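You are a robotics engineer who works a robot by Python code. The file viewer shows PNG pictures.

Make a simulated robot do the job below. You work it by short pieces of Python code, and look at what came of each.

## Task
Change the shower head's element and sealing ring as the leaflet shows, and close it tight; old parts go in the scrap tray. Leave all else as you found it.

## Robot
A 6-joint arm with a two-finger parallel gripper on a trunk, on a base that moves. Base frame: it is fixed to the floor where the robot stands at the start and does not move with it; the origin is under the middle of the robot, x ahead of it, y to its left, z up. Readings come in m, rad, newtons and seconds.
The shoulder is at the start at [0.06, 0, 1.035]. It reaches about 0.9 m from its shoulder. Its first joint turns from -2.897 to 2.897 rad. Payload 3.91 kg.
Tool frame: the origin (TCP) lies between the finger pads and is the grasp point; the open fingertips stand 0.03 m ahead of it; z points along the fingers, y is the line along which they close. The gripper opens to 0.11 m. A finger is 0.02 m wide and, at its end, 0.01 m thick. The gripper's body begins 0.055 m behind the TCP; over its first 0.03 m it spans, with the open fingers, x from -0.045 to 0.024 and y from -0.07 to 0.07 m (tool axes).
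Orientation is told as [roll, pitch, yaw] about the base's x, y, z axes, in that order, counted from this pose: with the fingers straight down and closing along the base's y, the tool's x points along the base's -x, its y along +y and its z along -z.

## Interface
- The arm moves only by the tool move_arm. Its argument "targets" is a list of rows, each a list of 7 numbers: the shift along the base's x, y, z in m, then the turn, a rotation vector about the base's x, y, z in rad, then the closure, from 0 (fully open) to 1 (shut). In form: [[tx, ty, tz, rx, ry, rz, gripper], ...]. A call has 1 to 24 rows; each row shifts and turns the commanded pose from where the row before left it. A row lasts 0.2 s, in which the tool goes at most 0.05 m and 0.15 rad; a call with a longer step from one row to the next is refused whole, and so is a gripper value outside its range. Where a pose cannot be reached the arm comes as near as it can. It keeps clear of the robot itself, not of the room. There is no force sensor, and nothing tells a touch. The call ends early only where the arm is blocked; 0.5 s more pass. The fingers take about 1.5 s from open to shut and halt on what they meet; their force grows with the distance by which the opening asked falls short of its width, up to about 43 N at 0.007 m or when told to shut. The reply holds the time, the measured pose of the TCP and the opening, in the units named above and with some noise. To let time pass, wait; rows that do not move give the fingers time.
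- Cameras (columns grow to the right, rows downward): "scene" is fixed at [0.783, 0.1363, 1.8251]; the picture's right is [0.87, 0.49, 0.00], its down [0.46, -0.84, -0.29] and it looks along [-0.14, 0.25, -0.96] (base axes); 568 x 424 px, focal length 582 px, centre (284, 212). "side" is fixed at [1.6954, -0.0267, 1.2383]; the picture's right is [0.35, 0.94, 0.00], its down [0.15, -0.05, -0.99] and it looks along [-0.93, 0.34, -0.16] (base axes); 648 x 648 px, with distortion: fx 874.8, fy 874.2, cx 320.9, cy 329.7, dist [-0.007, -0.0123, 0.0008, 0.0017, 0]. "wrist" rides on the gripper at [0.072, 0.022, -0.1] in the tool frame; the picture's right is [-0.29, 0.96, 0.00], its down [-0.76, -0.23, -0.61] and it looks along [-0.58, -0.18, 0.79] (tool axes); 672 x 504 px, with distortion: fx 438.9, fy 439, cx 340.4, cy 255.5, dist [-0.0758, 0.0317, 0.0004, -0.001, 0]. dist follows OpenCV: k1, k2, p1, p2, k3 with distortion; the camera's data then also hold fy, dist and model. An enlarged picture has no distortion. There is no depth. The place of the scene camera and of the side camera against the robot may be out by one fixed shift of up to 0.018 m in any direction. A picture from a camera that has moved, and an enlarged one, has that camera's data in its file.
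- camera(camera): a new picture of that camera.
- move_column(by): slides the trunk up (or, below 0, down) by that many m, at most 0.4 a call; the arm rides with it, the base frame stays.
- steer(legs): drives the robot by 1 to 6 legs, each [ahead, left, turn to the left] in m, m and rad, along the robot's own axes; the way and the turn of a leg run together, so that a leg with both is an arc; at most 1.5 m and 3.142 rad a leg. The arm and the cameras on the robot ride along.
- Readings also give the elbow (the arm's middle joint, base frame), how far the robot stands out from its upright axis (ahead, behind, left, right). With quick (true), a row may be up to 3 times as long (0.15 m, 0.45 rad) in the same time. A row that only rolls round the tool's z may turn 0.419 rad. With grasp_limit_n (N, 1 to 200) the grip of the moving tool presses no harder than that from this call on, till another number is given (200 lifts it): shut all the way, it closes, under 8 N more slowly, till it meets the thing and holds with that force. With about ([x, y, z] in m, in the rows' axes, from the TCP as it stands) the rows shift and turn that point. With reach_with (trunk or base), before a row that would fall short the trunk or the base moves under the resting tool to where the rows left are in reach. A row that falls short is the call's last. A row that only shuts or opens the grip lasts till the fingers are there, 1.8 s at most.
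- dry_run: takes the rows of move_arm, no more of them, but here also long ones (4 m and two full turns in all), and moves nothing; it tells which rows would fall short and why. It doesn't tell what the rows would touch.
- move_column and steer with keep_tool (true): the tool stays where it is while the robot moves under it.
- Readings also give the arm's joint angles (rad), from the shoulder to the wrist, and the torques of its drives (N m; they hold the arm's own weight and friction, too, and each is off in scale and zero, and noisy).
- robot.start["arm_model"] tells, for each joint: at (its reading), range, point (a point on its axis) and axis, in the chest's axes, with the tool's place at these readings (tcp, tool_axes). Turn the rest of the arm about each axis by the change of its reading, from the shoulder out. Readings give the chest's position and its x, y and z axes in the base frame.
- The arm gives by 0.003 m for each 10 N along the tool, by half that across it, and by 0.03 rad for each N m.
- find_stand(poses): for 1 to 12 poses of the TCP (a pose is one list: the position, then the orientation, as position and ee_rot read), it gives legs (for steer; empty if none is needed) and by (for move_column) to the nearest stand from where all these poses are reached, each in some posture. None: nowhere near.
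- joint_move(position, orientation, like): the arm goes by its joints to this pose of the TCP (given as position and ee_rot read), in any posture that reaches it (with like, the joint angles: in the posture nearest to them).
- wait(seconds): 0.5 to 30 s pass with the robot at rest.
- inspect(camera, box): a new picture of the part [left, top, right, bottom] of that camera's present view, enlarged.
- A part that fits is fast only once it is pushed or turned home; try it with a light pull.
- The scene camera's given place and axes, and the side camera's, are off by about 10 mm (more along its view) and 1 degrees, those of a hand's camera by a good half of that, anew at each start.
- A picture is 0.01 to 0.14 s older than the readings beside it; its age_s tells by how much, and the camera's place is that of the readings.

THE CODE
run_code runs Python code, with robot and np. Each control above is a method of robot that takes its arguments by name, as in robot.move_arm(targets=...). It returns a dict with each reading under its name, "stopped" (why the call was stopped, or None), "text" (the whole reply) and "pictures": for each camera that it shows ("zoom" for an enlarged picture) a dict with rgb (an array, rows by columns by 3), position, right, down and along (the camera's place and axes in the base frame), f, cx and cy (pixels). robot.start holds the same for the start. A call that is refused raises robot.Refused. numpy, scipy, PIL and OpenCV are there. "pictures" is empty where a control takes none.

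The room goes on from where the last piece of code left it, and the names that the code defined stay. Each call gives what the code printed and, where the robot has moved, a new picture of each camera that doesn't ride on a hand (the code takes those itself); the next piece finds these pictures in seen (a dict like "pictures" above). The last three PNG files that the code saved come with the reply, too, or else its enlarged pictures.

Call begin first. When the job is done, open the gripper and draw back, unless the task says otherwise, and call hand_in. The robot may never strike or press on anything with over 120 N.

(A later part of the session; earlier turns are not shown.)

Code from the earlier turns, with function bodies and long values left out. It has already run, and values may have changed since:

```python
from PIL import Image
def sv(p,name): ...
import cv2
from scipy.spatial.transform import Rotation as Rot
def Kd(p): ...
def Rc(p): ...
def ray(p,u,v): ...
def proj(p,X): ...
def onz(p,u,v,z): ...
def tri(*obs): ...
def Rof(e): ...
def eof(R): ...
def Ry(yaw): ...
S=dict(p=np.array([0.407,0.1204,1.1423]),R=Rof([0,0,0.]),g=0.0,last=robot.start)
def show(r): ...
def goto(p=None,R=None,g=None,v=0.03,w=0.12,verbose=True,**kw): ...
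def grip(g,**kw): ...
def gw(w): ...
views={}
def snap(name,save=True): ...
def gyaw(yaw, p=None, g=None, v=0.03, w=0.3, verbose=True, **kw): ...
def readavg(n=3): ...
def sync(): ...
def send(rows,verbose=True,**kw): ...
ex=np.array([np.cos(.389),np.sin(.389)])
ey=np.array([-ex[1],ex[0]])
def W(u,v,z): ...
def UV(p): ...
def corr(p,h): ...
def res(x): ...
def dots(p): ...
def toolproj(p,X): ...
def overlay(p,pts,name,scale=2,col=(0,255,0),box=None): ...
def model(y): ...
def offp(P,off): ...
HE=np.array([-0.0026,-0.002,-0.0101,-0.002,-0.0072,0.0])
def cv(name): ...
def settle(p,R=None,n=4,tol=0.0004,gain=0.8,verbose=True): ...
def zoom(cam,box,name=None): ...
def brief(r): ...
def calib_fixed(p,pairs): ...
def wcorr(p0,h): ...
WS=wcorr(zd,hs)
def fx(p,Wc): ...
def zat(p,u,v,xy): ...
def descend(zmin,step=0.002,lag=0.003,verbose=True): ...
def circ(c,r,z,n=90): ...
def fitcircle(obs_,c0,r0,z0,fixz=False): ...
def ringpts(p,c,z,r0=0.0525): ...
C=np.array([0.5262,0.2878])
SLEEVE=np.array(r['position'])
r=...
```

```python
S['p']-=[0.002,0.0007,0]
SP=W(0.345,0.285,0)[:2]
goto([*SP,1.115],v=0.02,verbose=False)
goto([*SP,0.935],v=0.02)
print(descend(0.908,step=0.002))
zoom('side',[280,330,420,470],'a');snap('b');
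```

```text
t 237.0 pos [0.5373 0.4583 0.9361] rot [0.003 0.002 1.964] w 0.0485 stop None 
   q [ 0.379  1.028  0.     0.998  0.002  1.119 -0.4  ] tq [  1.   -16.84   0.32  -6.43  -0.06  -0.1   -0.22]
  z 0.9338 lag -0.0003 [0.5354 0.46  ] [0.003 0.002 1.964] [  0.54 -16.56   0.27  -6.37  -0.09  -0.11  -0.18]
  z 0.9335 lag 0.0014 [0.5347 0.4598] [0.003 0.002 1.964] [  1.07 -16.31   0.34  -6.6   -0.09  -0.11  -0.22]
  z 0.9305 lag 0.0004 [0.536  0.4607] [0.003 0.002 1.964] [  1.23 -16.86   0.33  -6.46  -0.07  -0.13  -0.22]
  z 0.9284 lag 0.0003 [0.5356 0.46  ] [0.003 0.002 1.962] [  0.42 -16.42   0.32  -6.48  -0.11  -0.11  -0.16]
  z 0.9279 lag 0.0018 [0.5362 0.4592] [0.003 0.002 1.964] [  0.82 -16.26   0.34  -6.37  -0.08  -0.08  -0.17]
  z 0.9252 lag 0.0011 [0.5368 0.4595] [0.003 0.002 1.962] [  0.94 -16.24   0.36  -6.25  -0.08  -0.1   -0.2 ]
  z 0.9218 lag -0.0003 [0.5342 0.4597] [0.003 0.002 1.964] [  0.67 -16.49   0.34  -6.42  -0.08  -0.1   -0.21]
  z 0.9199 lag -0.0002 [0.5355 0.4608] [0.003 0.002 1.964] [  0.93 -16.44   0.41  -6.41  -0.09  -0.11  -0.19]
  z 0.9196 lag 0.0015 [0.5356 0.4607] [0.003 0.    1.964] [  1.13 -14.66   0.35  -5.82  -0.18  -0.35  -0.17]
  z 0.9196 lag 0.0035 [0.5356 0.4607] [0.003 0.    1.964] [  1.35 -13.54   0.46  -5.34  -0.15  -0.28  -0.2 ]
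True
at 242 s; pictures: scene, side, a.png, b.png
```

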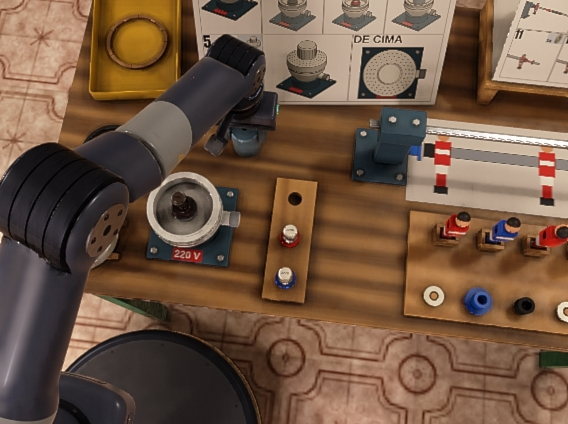

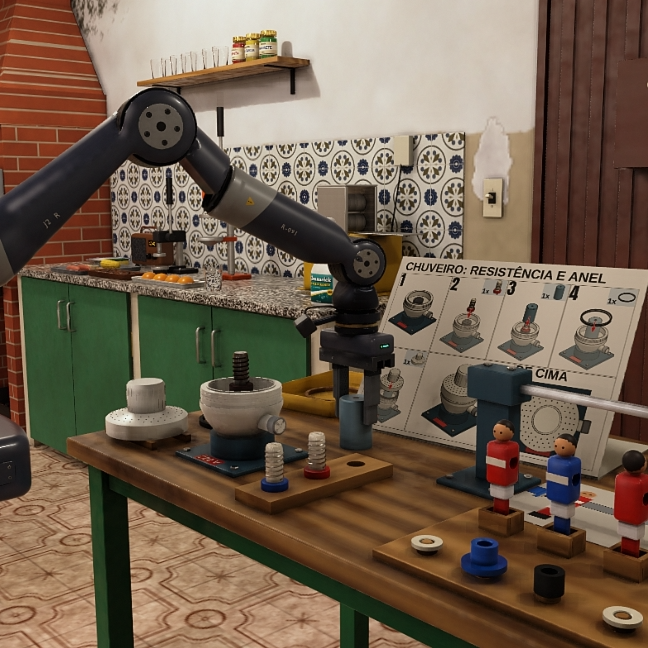

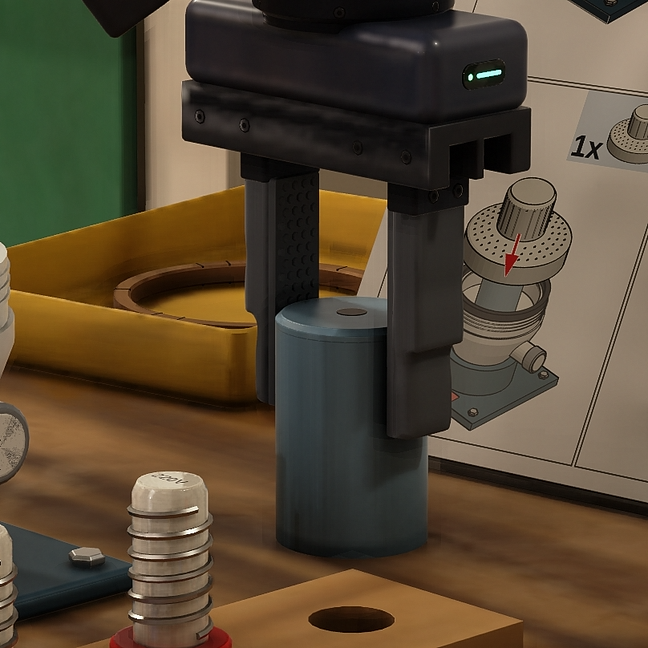

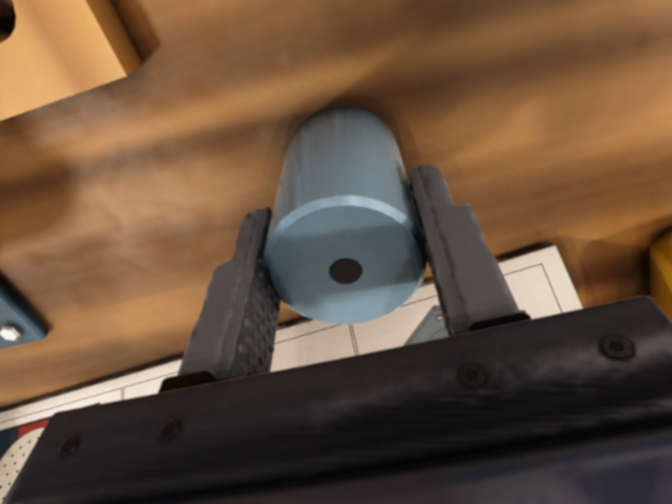

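```python
send([[0,0,0.003,0,0,0,1]],verbose=False);SLP=np.array(S['last']['position']);print(SLP)
grip(gw(0.075),verbose=False)
goto(S['p']+[0,0,0.14],v=0.025,verbose=False)
goto([*C,1.06],verbose=False);settle([*C,1.06],Ry(1.96),n=2);snap('e0')
def wz(name,center,half,save=True):
    p=corr(robot.camera(camera='wrist')['pictures']['wrist'],HE);u,v=proj(p,center)[0]
    u=np.clip(u,half*4/3,671-half*4/3);v=np.clip(v,half,503-half)
    z=robot.inspect(camera='wrist',box=[int(u-half*4/3),int(v-half),int(u+half*4/3),int(v+half)])['pictures']['zoom']
    z['tcp']=np.array(S['last']['position']);z['rot']=np.array(S['last']['ee_rot']);z['Rw']=Rc(robot.camera(camera='wrist')['pictures']['wrist'])
    views[name]=z
    if save: sv(z,name+'.png')
    return z
z=wz('e0z',[*C,0.975],60);print({k:v for k,v in z.items() if k!='rgb'})
zoom('side',[205,340,275,410],'a');
```

```text
[0.5378 0.4606 0.9196]
  settle [-0.0001  0.0006 -0.0006] [-0.006  0.004  1.954] cmd off [ 0.     -0.0007  0.0003]
  settle [-0.0012 -0.0009  0.0021] [ 0.002 -0.007  1.966] cmd off [ 0.0001 -0.0012  0.0008]
{'position': array([0.5342, 0.2122, 1.1606]), 'right': array([-0.9951, -0.0984,  0.0066]), 'down': array([-0.0739,  0.788 ,  0.6113]), 'along': array([-0.0654,  0.6078, -0.7914]), 'f': 1813.0, 'cx': 332.9, 'cy': 710.0, 'age_s': 0.094, 'tcp': array([0.525 , 0.2869, 1.0621]), 'rot': array([ 0.002, -0.007,  1.966]), 'Rw': array([[-0.9951, -0.0984,  0.0066],
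       [-0.0739,  0.788 ,  0.6113],
       [-0.0654,  0.6078, -0.7914]])}
at 248 s; pictures: scene, side, e0.png, e0z.png, a.png
```

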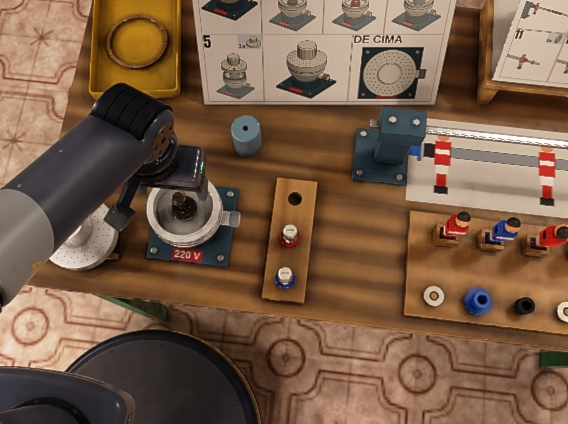

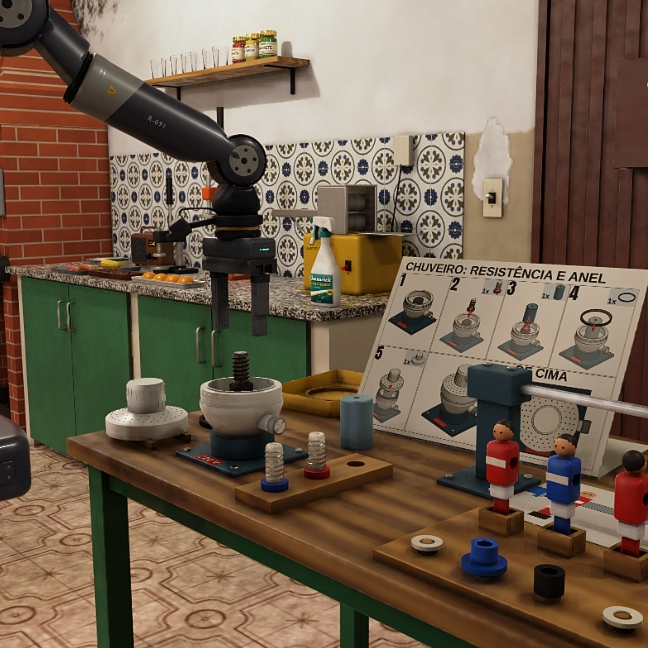

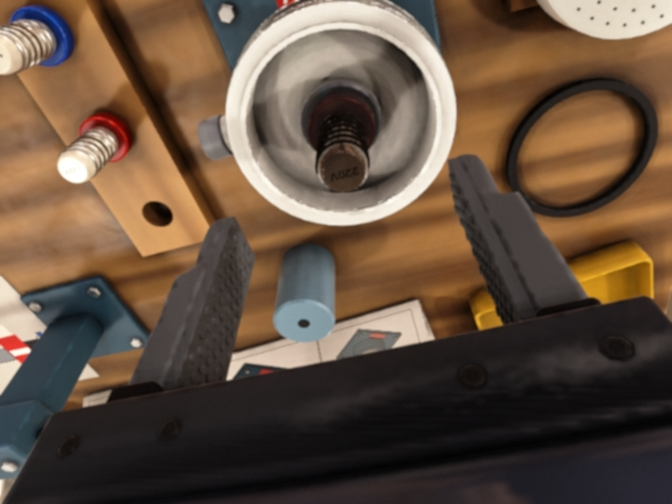

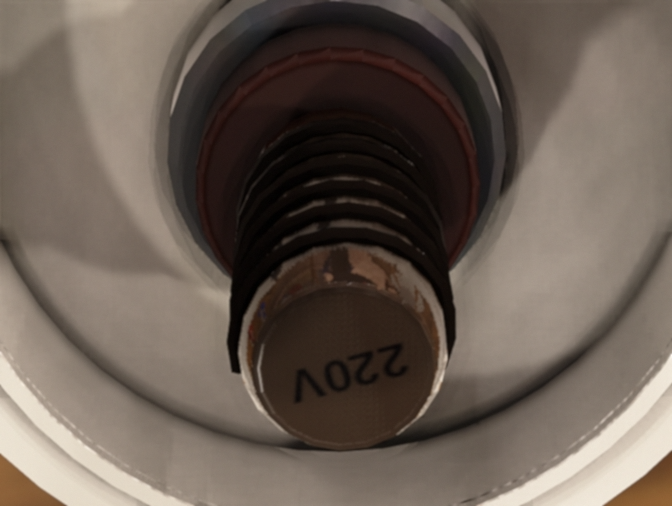

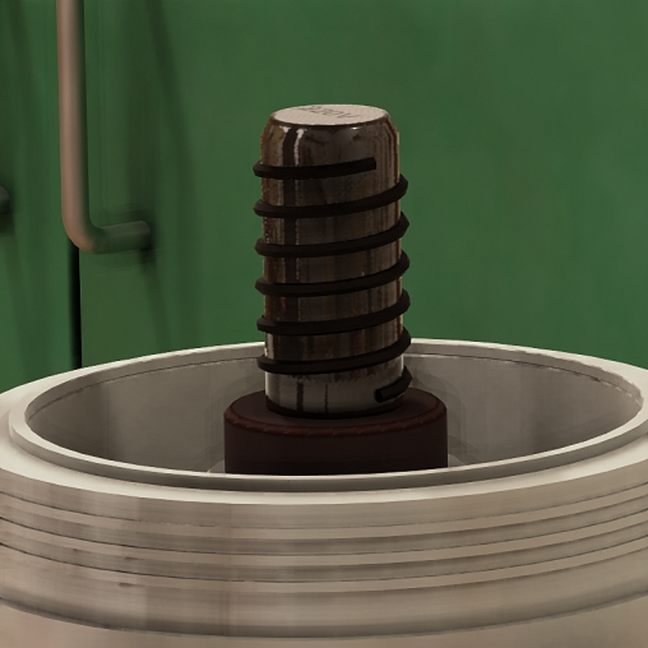

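```python
def rect(p,c,z,half=0.015,n=600):
    g=np.linspace(-half,half,n);U,V=np.meshgrid(g,-g)
    X=np.stack([c[0]+U*ex[0]+V*ey[0],c[1]+U*ex[1]+V*ey[1],np.full_like(U,z)],-1).reshape(-1,3)
    K,d=Kd(p);Xc=(X-p['position'])@Rc(p).T
    if np.abs(d).max()==0: uv=Xc[:,:2]/Xc[:,2:]*[K[0,0],K[1,1]]+K[:2,2]
    else: uv=proj(p,X)
    uv=uv.reshape(n,n,2).astype(np.float32)
    return cv2.remap(np.asarray(p['rgb']).astype(np.uint8),uv[...,0],uv[...,1],cv2.INTER_CUBIC)
def stretch(im):
    im=im.astype(float);lo,hi=np.percentile(im,[1,99]);return np.clip((im-lo)/(hi-lo)*255,0,255).astype(np.uint8)
pz=fx(zoom('side',[205,340,275,410]),WS);print('old top',zat(pz,330,114,C),'foot top',zat(pz,335,406,C))
goto([*C,1.08],verbose=False)
E=np.array([0.6882,0.3417])
goto([*E,1.08],verbose=False);goto([*E,0.979],v=0.02,verbose=False);settle([*E,0.979],Ry(1.96),n=2);snap('n0')
z=wz('n0z',[*E,0.895],60)
a=stretch(rect(cv('e0z'),C,1.001));b=stretch(rect(cv('n0z'),E,0.9177))
for im in (a,b): cv2.line(im,(0,300),(599,300),(0,255,0),1);cv2.line(im,(300,0),(300,599),(0,255,0),1)
Image.fromarray(np.hstack([a,b])).save('a.png')
zoom('side',[282,420,352,490],'b');
```

```text
old top [0.5267 0.2898 1.0008] foot top [0.5265 0.289  0.9555]
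  settle [-0.0005  0.0006 -0.0001] [0.004 0.005 1.956] cmd off [ 0.0002 -0.0014  0.0002]
  settle [-0.0004 -0.0012  0.0006] [-0.003 -0.006  1.965] cmd off [ 0.0006 -0.0019  0.0003]
at 254 s; pictures: scene, side, n0z.png, a.png, b.png
```

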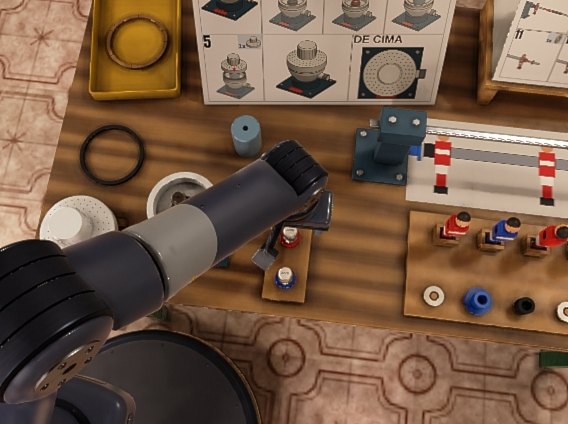

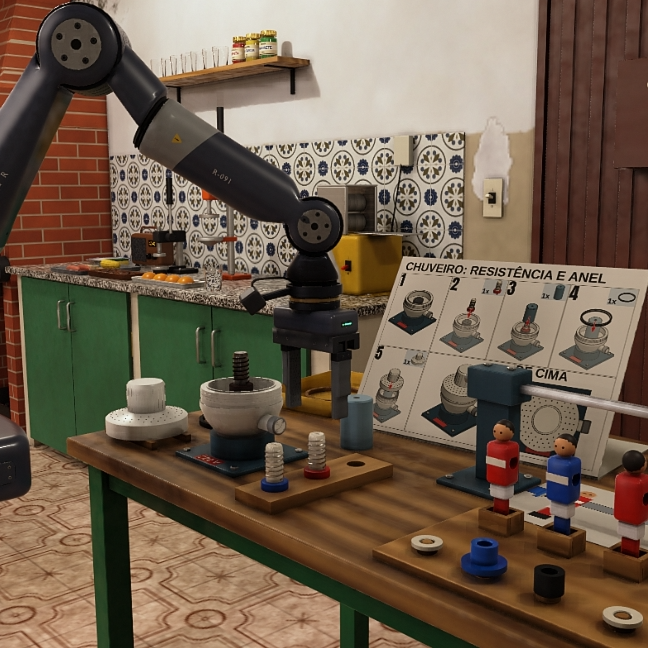

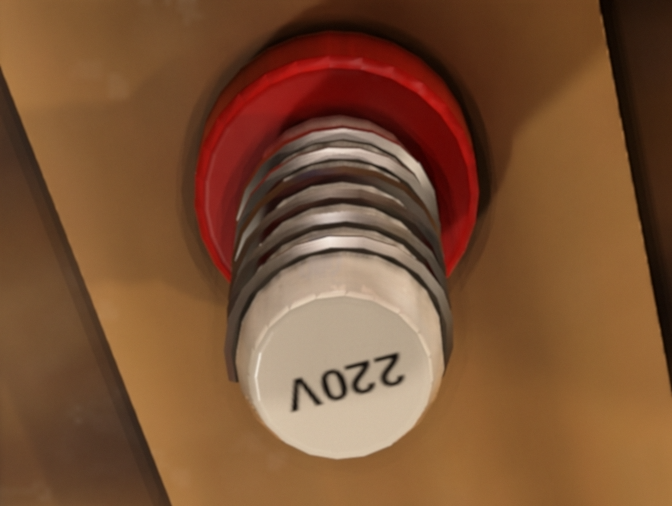

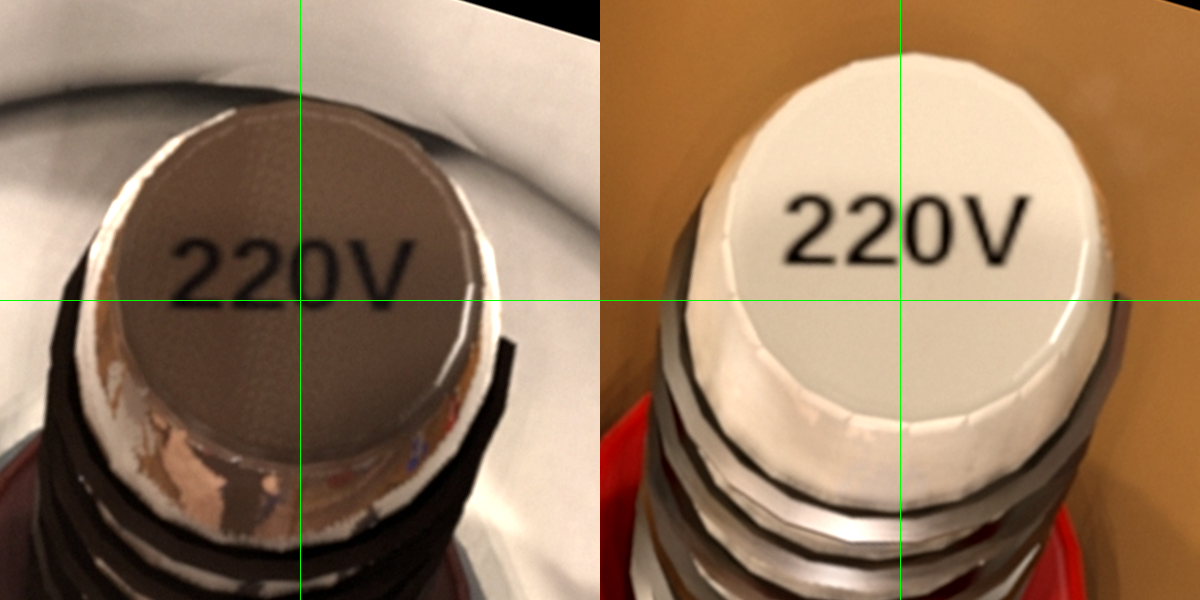

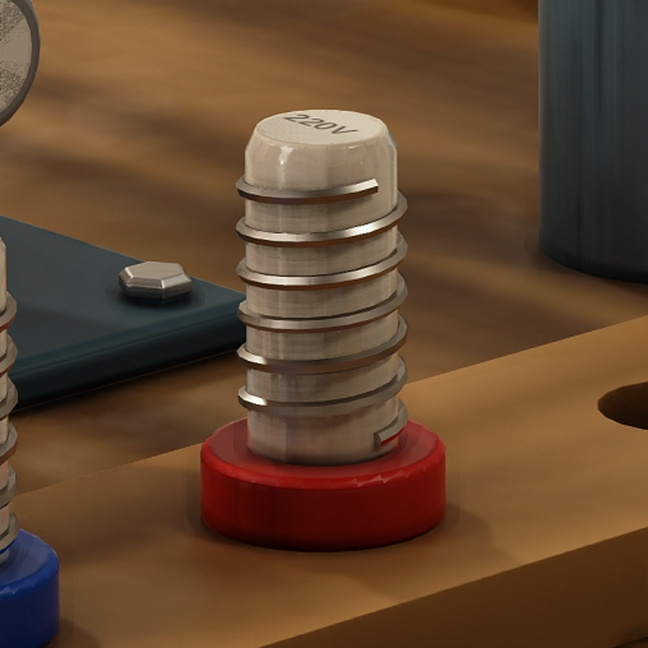

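```python
def settle2(p,R,n=10,tol=0.0005,rtol=0.005,verbose=False):
    # small integral corrections; stop as soon as the measured pose is good
    p=np.array(p,float)
    for i in range(n):
        r=S['last'];e=p-np.array(r['position']);er=Rot.from_matrix(R@Rof(r['ee_rot']).T).as_rotvec()
        if verbose: print('  ',-e,-er)
        if np.abs(e[:2]).max()<=tol and abs(e[2])<=0.001 and np.abs(er).max()<=rtol: break
        gain=0.7 if np.abs(e).max()>0.002 else 0.4
        send([[*(gain*e),*(0.3*er),S['g']]],verbose=False)
    r=S['last'];print('settled',i,np.array(r['position'])-p,np.array(r['ee_rot']),'cmd off',S['p']-p,eof(S['R']))
goto([*E,1.07],Ry(1.96),g=gw(0.05),verbose=False)
goto([*C,1.07],verbose=False)
C=np.array([0.5260,0.2878])
goto([*C,1.0],v=0.015,verbose=False);settle2([*C,1.0],Ry(1.96),verbose=True)
snap('e1');wz('e1z',[*C,0.985],80);
```

```text
[0.0008 0.0015 0.0016] [-0.0017  0.0015  0.005 ]
   [-0.0002  0.0016 -0.001 ] [-0.0017  0.0015  0.005 ]
   [0.0007 0.0005 0.0007] [-0.0017  0.0015  0.005 ]
   [-0.0008 -0.0003  0.0011] [-0.0017  0.0015  0.005 ]
   [ 0.0002 -0.0017  0.0006] [-0.0017  0.0015  0.007 ]
   [ 0.0002  0.0001 -0.0006] [-0.0015 -0.0017 -0.006 ]
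   [-0.0012  0.0001  0.0002] [-0.0015 -0.0017 -0.004 ]
   [-0.0006  0.0001 -0.0008] [-0.0015 -0.0017 -0.006 ]
   [-0.0002 -0.0005  0.0004] [0.0026 0.0043 0.002 ]
   [ 0.0026 -0.0005 -0.    ] [0.0026 0.0043 0.002 ]
settled 9 [ 0.0004  0.0008 -0.0004] [ 0.001 -0.004  1.962] cmd off [-0.0014 -0.0002 -0.0009] [-0.0039 -0.0009  1.9555]
at 264 s; pictures: scene, side, e1.png, e1z.png
```

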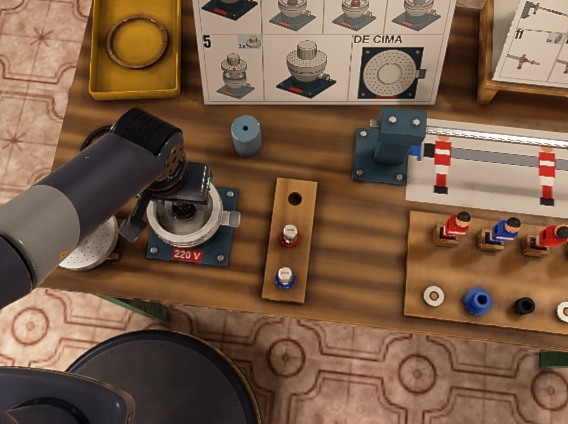

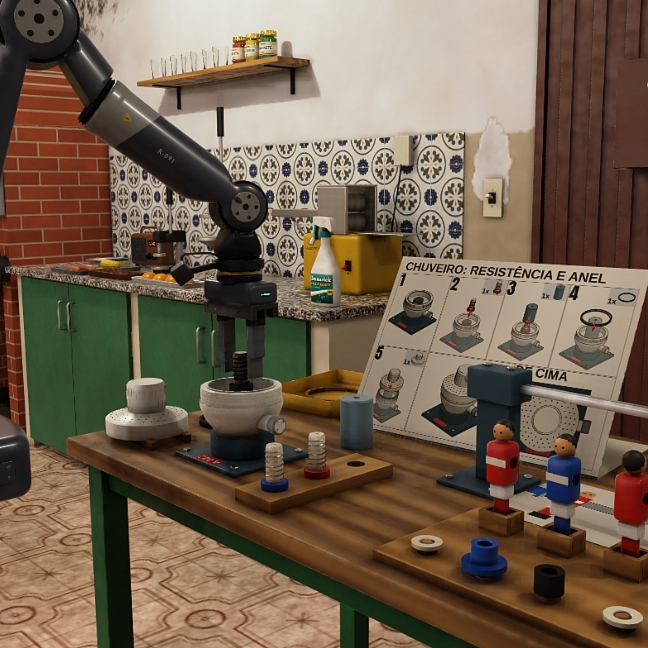

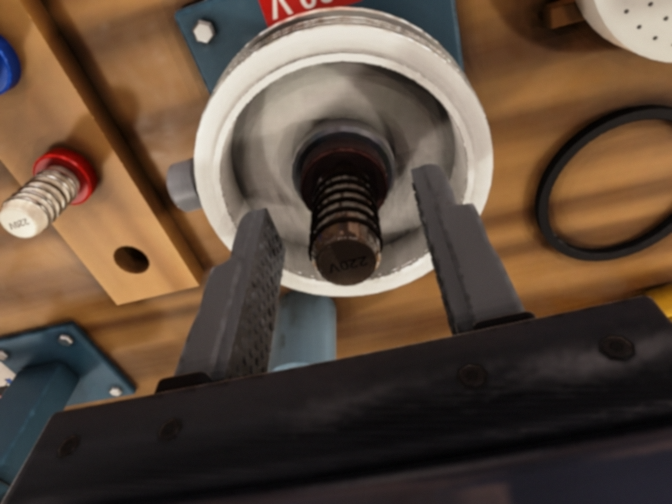

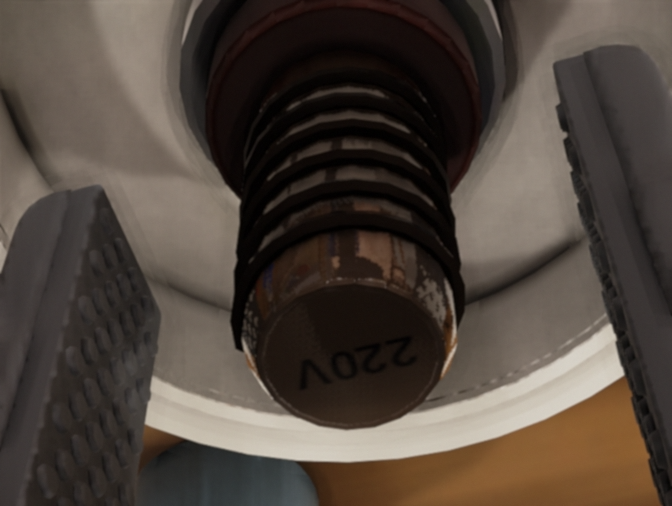

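```python
WB=[225,110,465,290]
def wbox(name,box=WB,save=True):
    z=robot.inspect(camera='wrist',box=box)['pictures']['zoom'];z['tcp']=np.array(S['last']['position']);z['rot']=np.array(S['last']['ee_rot']);views[name]=z
    if save: sv(z,name+'.png')
    return z
r=grip(1.0,grasp_limit_n=200);EL=np.array(r['position']);ELROT=np.array(r['ee_rot']);wbox('eref');snap('e2',save=False)
SB=[200,335,280,415];sref=zoom('side',SB)
for i in range(12):
    r=goto(S['p']+[0,0,0.0015],verbose=False);brief(r)
    if r['position'][2]>EL[2]+0.006: break
wbox('a');zoom('side',SB,'b');
```

```text
t 265.2 pos [0.5265 0.2883 0.9999] rot [ 0.001 -0.002  1.962] w 0.0196 stop None 
   q [ 0.354  0.543  0.     1.663  0.     0.934 -0.372] tq [  0.02 -10.81   0.42  -6.42   0.06  -0.31  -0.17]
yaw 1.96 pos [0.5266 0.2883 0.9999] rot [ 0.001 -0.002  1.962] w 0.0195 cmd [0.5246 0.2876 1.0006] tq [  1.37 -12.42   0.4   -6.69  -0.03   0.06  -0.24]
yaw 1.96 pos [0.5265 0.2884 0.9999] rot [ 0.001 -0.002  1.962] w 0.0195 cmd [0.5246 0.2876 1.0021] tq [ -0.49 -12.83   0.34  -8.35   0.05  -0.3   -0.17]
yaw 1.96 pos [0.5251 0.2878 1.0051] rot [ 0.001 -0.002  1.962] w 0.0195 cmd [0.5246 0.2876 1.0036] tq [  0.61 -10.98   0.24  -5.89  -0.08   0.05  -0.16]
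yaw 1.96 pos [0.5266 0.2888 1.0052] rot [0.    0.    1.963] w 0.0195 cmd [0.5246 0.2876 1.0051] tq [  0.57 -10.94   0.29  -6.03  -0.04  -0.13  -0.2 ]
yaw 1.96 pos [0.5254 0.2883 1.0063] rot [0.    0.    1.963] w 0.0195 cmd [0.5246 0.2876 1.0066] tq [  0.19 -11.29   0.48  -6.21  -0.06  -0.09  -0.19]
at 268 s; pictures: scene, side, eref.png, a.png, b.png
```

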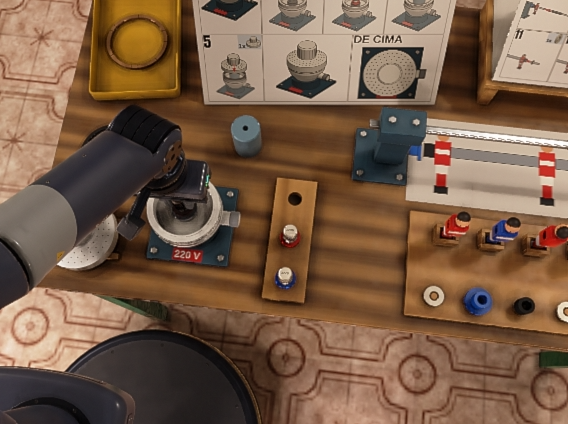

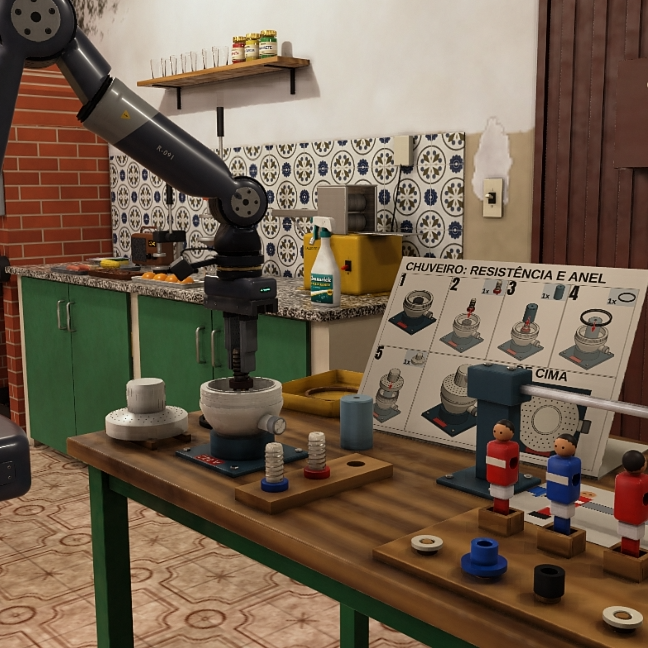

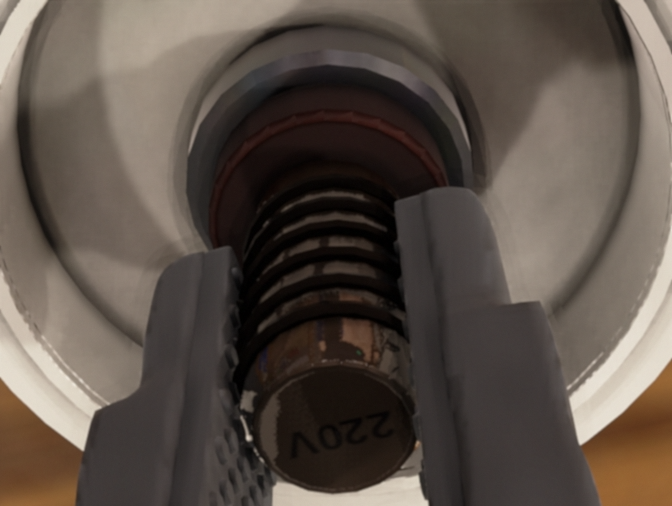

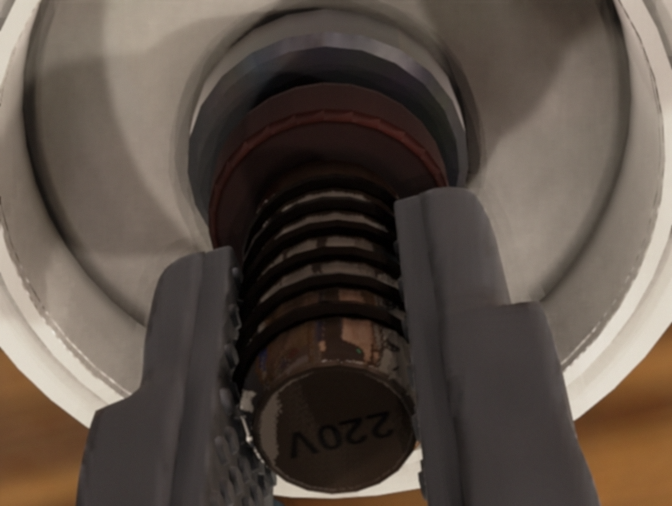

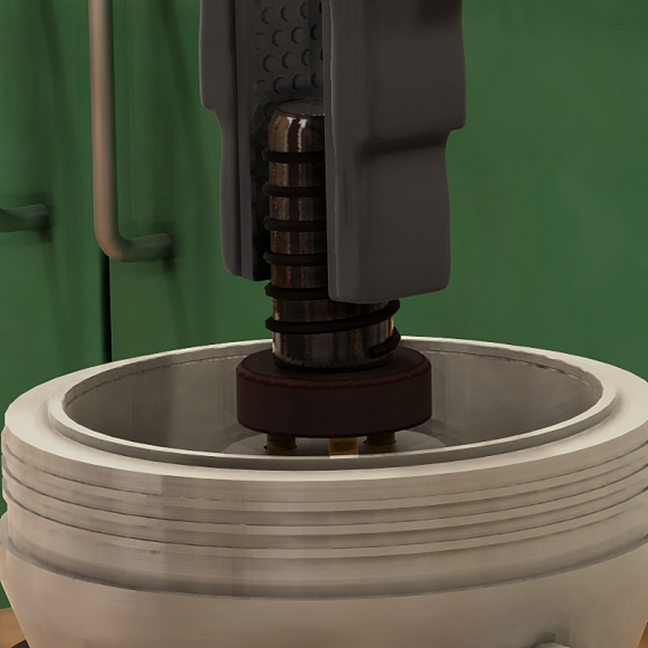

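```python
r=goto(S['p']+[0.0006,0.0004,0.012],v=0.003,verbose=False);brief(r)
oldhover=zoom('side',SB,'a');OLDH=(np.array(r['position']),np.array(r['ee_rot']))
r=goto(S['p']+[0,0,0.04],v=0.01,verbose=False);brief(r)
oldup=zoom('side',[205,310,275,380],'b');OLDU=(np.array(r['position']),np.array(r['ee_rot']))
wbox('c',[245,40,445,190]);
```

```text
yaw 1.96 pos [0.5253 0.2899 1.0199] rot [ 0.    -0.001  1.963] w 0.0195 cmd [0.5252 0.288  1.0186] tq [  0.74 -10.57   0.35  -6.06  -0.07  -0.02  -0.19]
yaw 1.96 pos [0.5242 0.2895 1.059 ] rot [ 0.    -0.001  1.963] w 0.0195 cmd [0.5252 0.288  1.0586] tq [  0.66 -10.25   0.39  -6.49  -0.08   0.    -0.2 ]
at 270 s; pictures: scene, side, a.png, b.png, c.png
```

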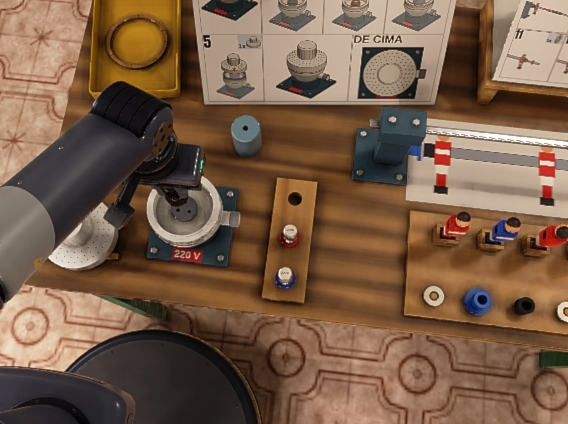

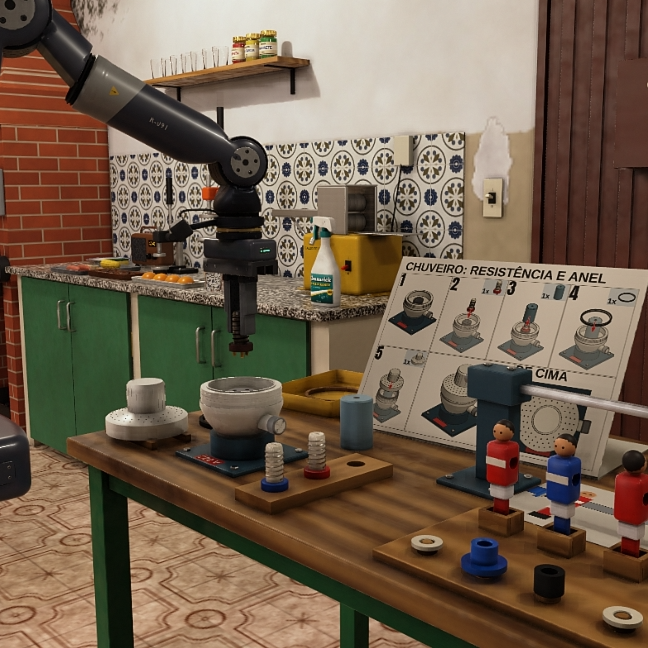

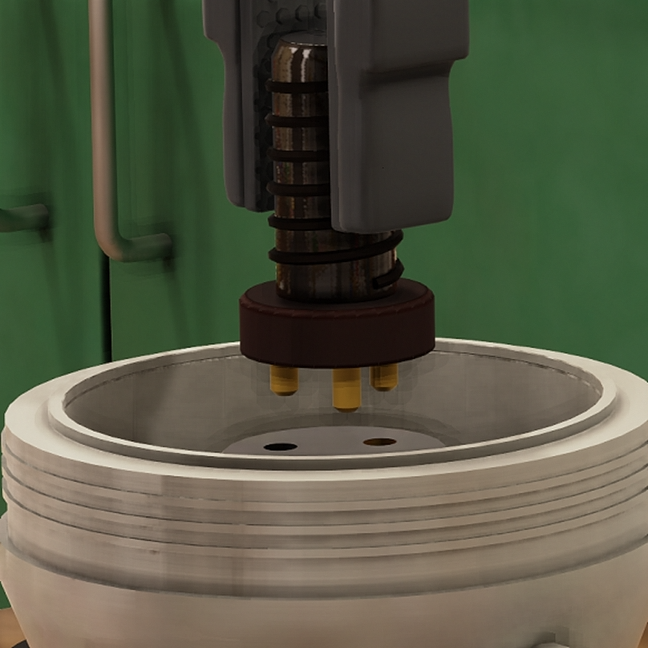

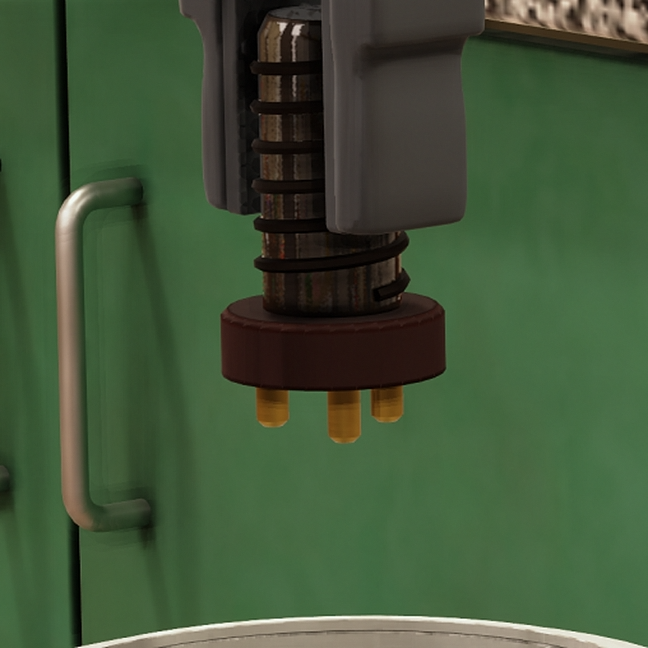

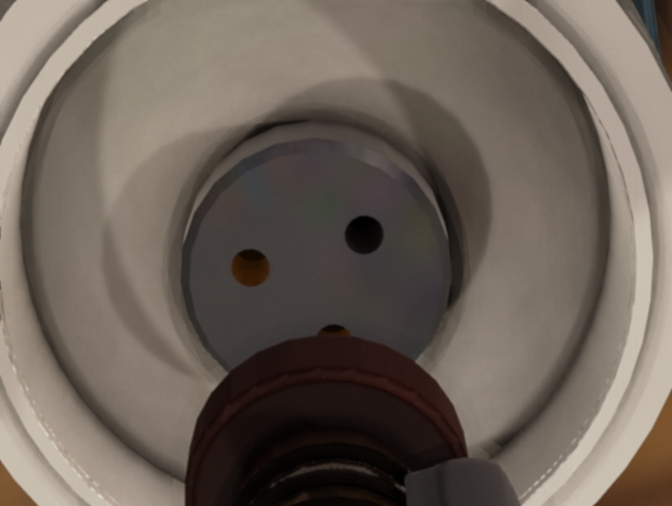

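```python
goto(W(0.2,0.2,1.07),verbose=False)
goto(W(0.10,0.33,1.01),verbose=False)
goto(W(0.085,0.385,0.96),v=0.02)
p=snap('a');p=cv('a')
overlay(p,proj(p,np.vstack([circ(W(0.085,0.385,0),0.017,0.853,30),circ(W(0.085,0.385,0),0.017,0.876,30)])),'a.png',scale=1)
```

```text
t 275.2 pos [0.2564 0.4538 0.9603] rot [ 0.    -0.001  1.962] w 0.0195 stop None 
   q [-0.07   1.161  0.     0.646  0.     1.332  0.052] tq [  1.1  -18.08   0.41  -7.42  -0.06   0.05  -0.22]
at 275 s; pictures: scene, side, a.png
```

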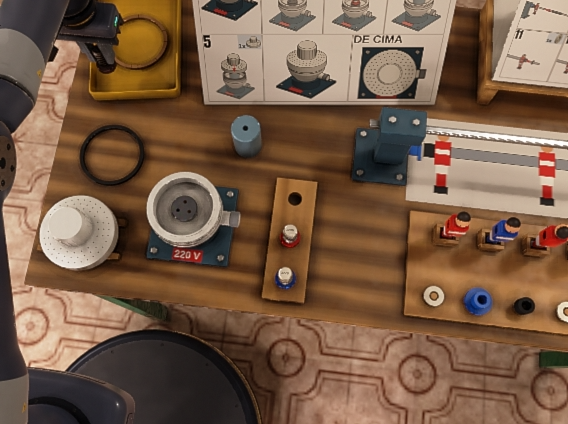

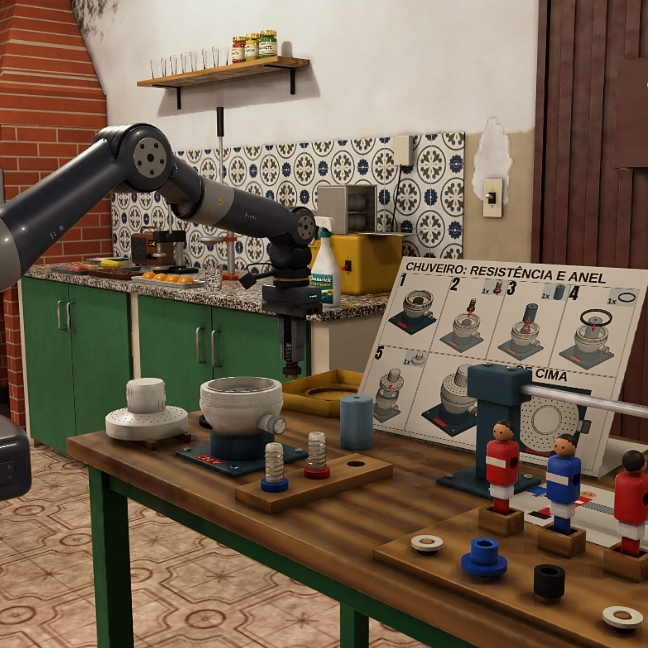

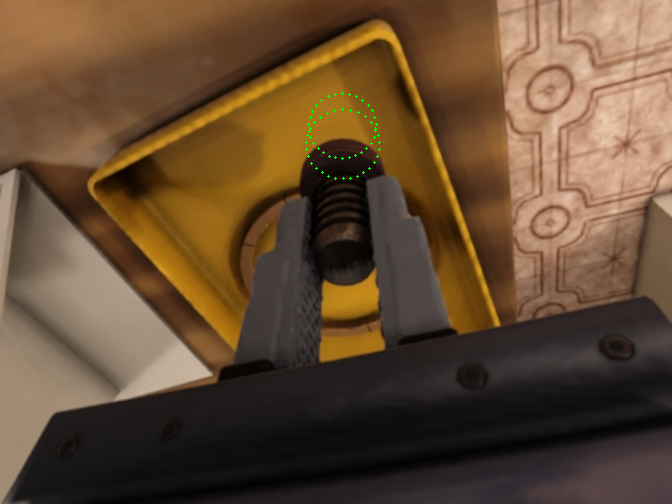

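```python
goto(W(0.087,0.387,0.924),v=0.01)
c=descend(0.908,step=0.0015,lag=0.0025);print(c)
if c:
    send([[0,0,0.002,0,0,0,1]],verbose=False)
    grip(1.0,grasp_limit_n=5,verbose=False)
    grip(gw(0.04),verbose=False)
    snap('a')
    goto(S['p']+[0,0,0.06],v=0.015,verbose=False);snap('b')
```

```text
t 276.4 pos [0.259  0.4564 0.925 ] rot [ 0.    -0.001  1.962] w 0.0195 stop None 
   q [-0.066  1.213  0.     0.653  0.     1.272  0.049] tq [  0.63 -18.45   0.27  -6.97  -0.07  -0.13  -0.21]
  z 0.9230 lag -0.0005 [0.2594 0.4572] [ 0.    -0.001  1.962] [  1.06 -18.43   0.47  -6.88  -0.09  -0.11  -0.2 ]
  z 0.9211 lag -0.0009 [0.2604 0.4569] [ 0.    -0.001  1.962] [  0.97 -17.98   0.36  -7.29  -0.03  -0.05  -0.2 ]
  z 0.9207 lag 0.0002 [0.2597 0.4577] [ 0.    -0.001  1.962] [  0.05 -18.03   0.36  -6.85  -0.06  -0.11  -0.16]
  z 0.9201 lag 0.0011 [0.2583 0.456 ] [ 0.    -0.001  1.962] [  0.24 -17.78   0.36  -6.96  -0.07  -0.14  -0.17]
  z 0.9170 lag -0.0005 [0.2607 0.458 ] [ 0.    -0.001  1.962] [  0.81 -18.2    0.49  -7.02  -0.08  -0.12  -0.19]
  z 0.9168 lag 0.0008 [0.2591 0.4577] [ 0.    -0.001  1.962] [  0.38 -17.73   0.38  -7.15  -0.1   -0.08  -0.16]
  z 0.9168 lag 0.0023 [0.259  0.4576] [-0.002 -0.001  1.962] [ -0.23 -16.02   0.38  -6.46   0.02  -0.17  -0.16]
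True
at 283 s; pictures: scene, side, a.png, b.png
```

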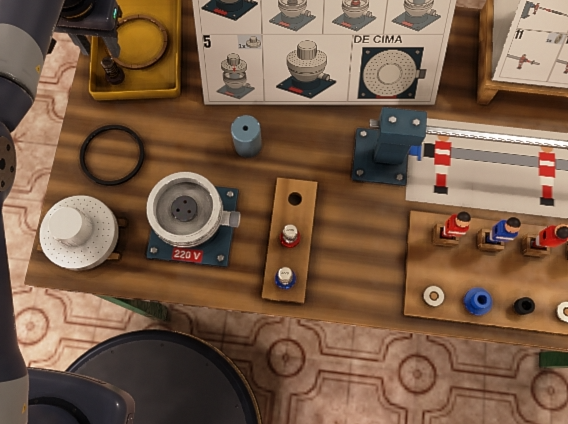

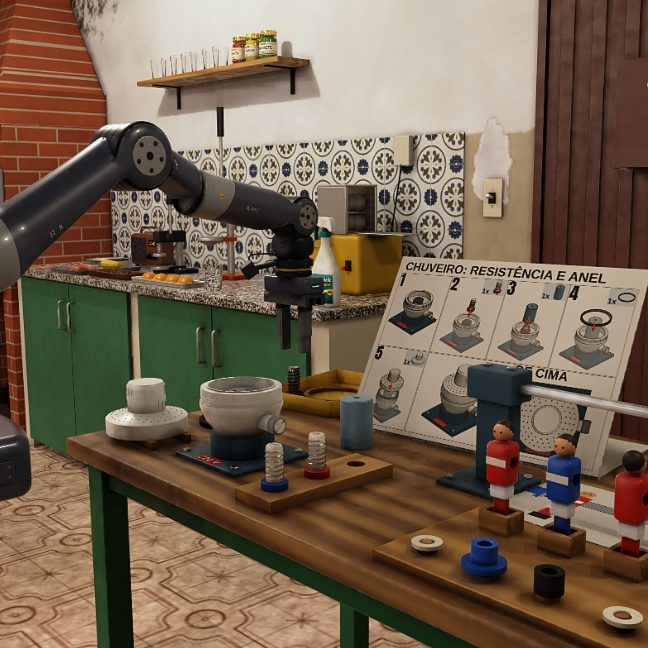

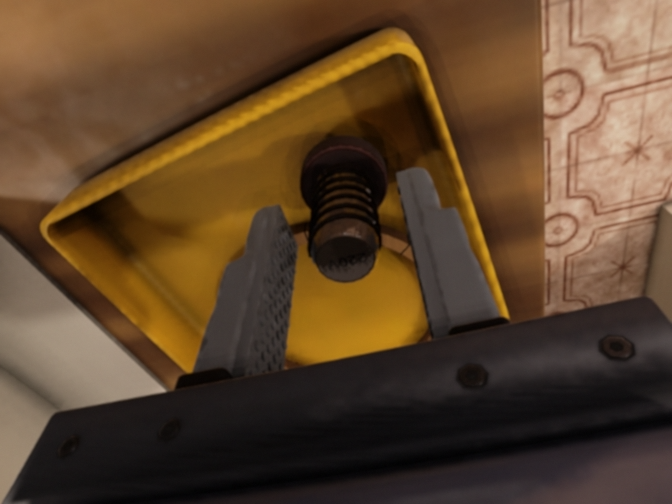

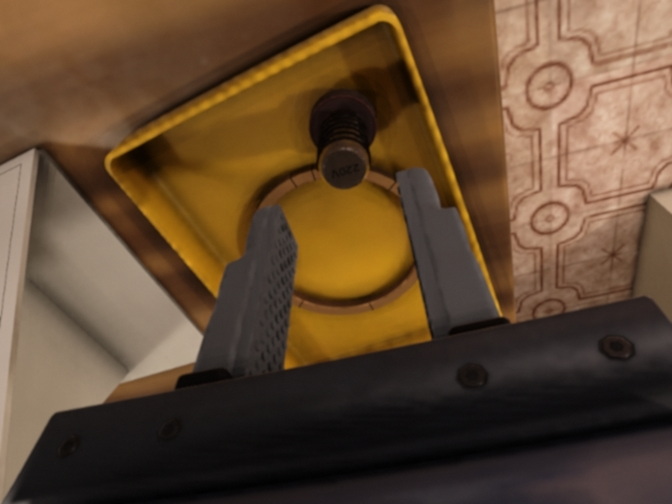

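```python
goto(W(0.15,0.30,1.05),verbose=False)
E=np.array([0.6882,0.3440])
goto([*E,1.05],g=gw(0.05),verbose=False)
goto([*E,0.96],v=0.02,verbose=False);settle2([*E,0.96],Ry(1.962),n=4,tol=0.001)
goto(S['p']+[0,0,-0.041],v=0.01,verbose=False);settle2([*E,0.919],Ry(1.962),n=8)
snap('n1',save=False);z=wbox('n1z')
a=np.asarray(views['eref']['rgb']).astype(np.uint8);b=np.asarray(z['rgb']).astype(np.uint8)
Image.fromarray(np.hstack([stretch(a),b])).save('a.png')
zoom('side',[275,410,355,490],'b');
```

```text
settled 1 [0.0007 0.     0.0003] [-0.002  0.     1.962] cmd off [-0.0003 -0.0008  0.0001] [-0.0039 -0.0009  1.9555]
settled 3 [-0.0001  0.0004 -0.0006] [-0.002  0.     1.962] cmd off [ 0.0004 -0.0013 -0.0015] [-0.0033 -0.0009  1.9555]
at 293 s; pictures: scene, side, n1z.png, a.png, b.png
```

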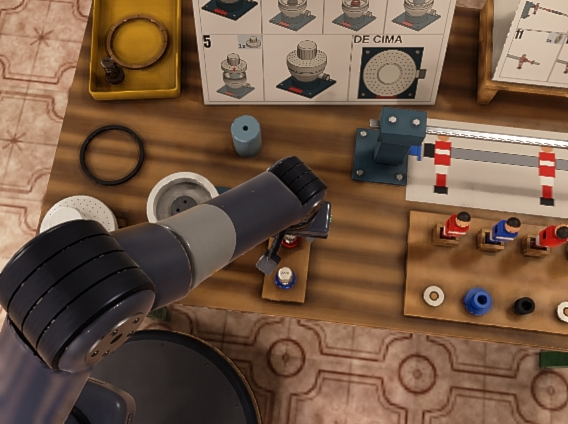

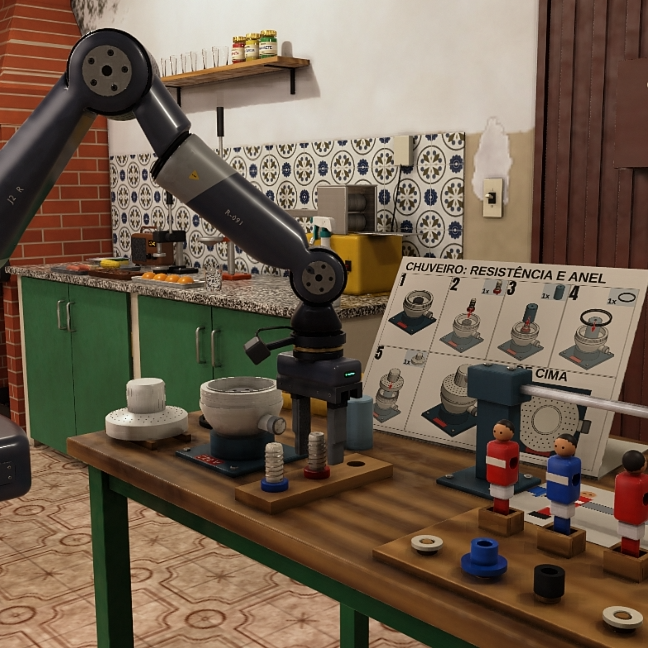

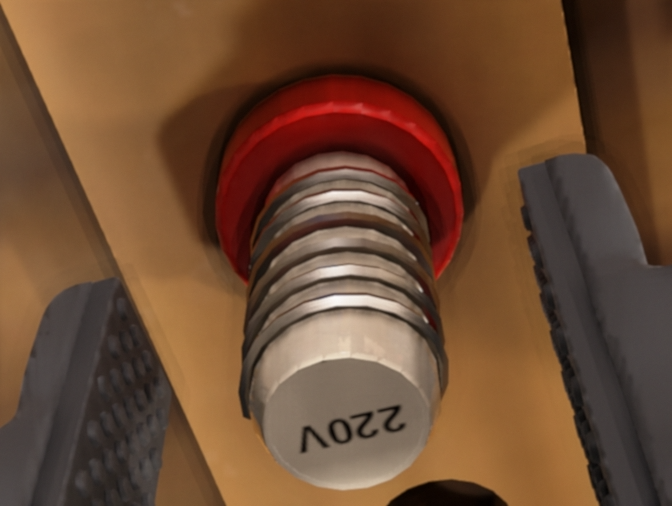

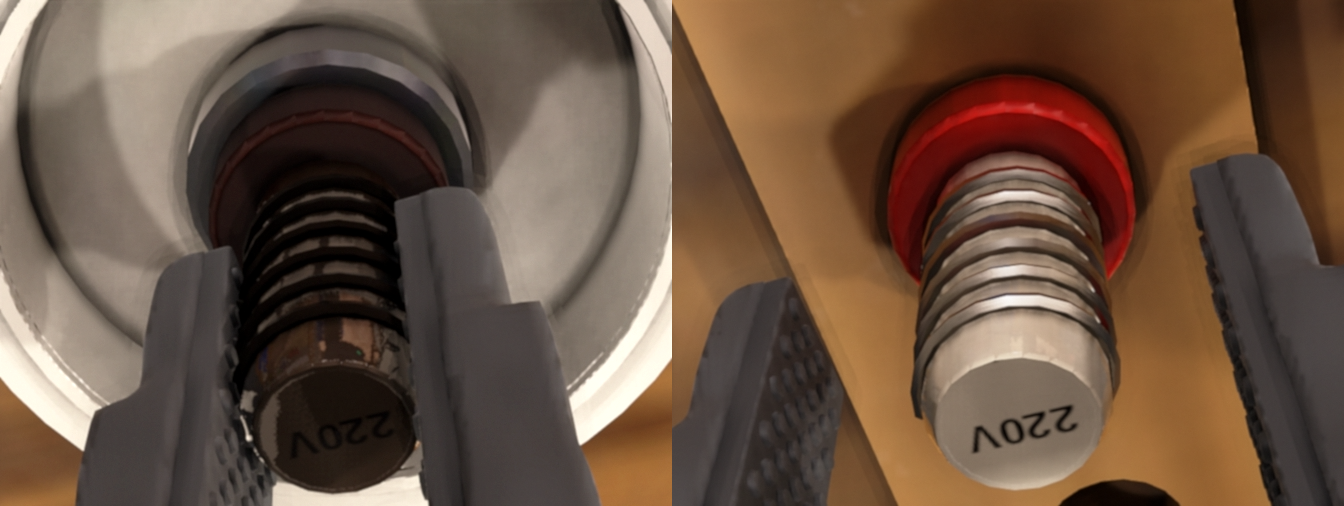

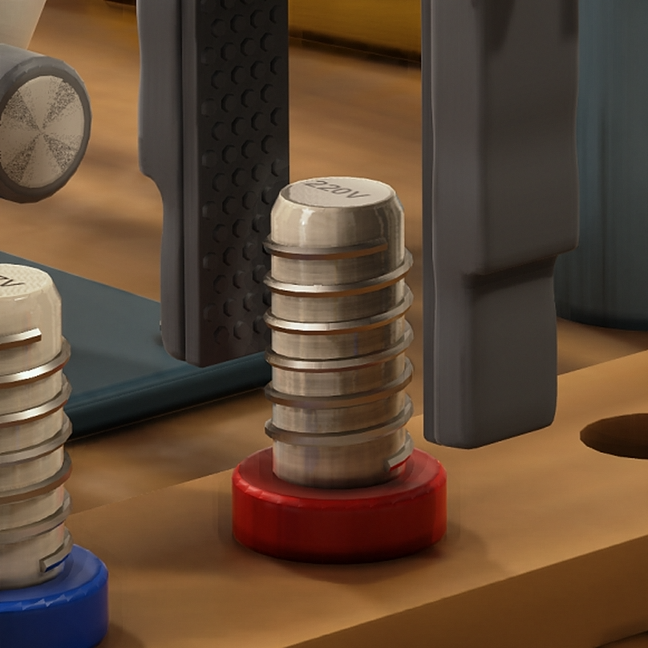

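```python
E=np.array(S['last']['position'][:2])-0.0012*ex-0.0003*ey
settle2([*E,0.9188],Ry(1.962),n=8)
grip(1.0,grasp_limit_n=8);r=grip(1.0,grasp_limit_n=200);wbox('n2z',save=False);NEL=np.array(r['position'])
r=goto(S['p']+[0,0,0.015],v=0.003,verbose=False);brief(r)
r=goto(S['p']+[0,0,0.03],v=0.01,verbose=False);brief(r)
z=wbox('n3z',save=False)
a=np.asarray(views['eref']['rgb']).astype(np.uint8);b=np.asarray(z['rgb']).astype(np.uint8)
Image.fromarray(np.hstack([stretch(a),b])).save('a.png')
zoom('side',[275,390,355,470],'b');
```

```text
settled 5 [-0.0004  0.0002  0.0003] [-0.002  0.     1.962] cmd off [ 0.0005 -0.0026 -0.0011] [-0.0003 -0.0009  1.9555]
t 297.0 pos [0.6881 0.3429 0.9195] rot [0.004 0.    1.959] w 0.0203 stop None 
   q [ 0.691  0.857  0.     1.41   0.003  0.876 -0.709] tq [ -0.04 -13.35   0.32  -6.    -0.15  -0.26  -0.15]
t 297.5 pos [0.6882 0.3431 0.9196] rot [0.004 0.007 1.963] w 0.0196 stop None 
   q [ 0.691  0.859  0.     1.405  0.002  0.883 -0.707] tq [  0.02 -13.33   0.42  -6.07  -0.11  -0.32  -0.16]
yaw 1.96 pos [0.6881 0.3432 0.9343] rot [0.002 0.005 1.963] w 0.0196 cmd [0.6876 0.3411 0.9327] tq [  1.18 -13.73   0.3   -5.95  -0.1    0.07  -0.23]
yaw 1.96 pos [0.6879 0.3427 0.964 ] rot [0.003 0.003 1.96 ] w 0.0196 cmd [0.6876 0.3411 0.9627] tq [  0.18 -13.31   0.3   -6.1   -0.14   0.05  -0.15]
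at 300 s; pictures: scene, side, a.png, b.png
```

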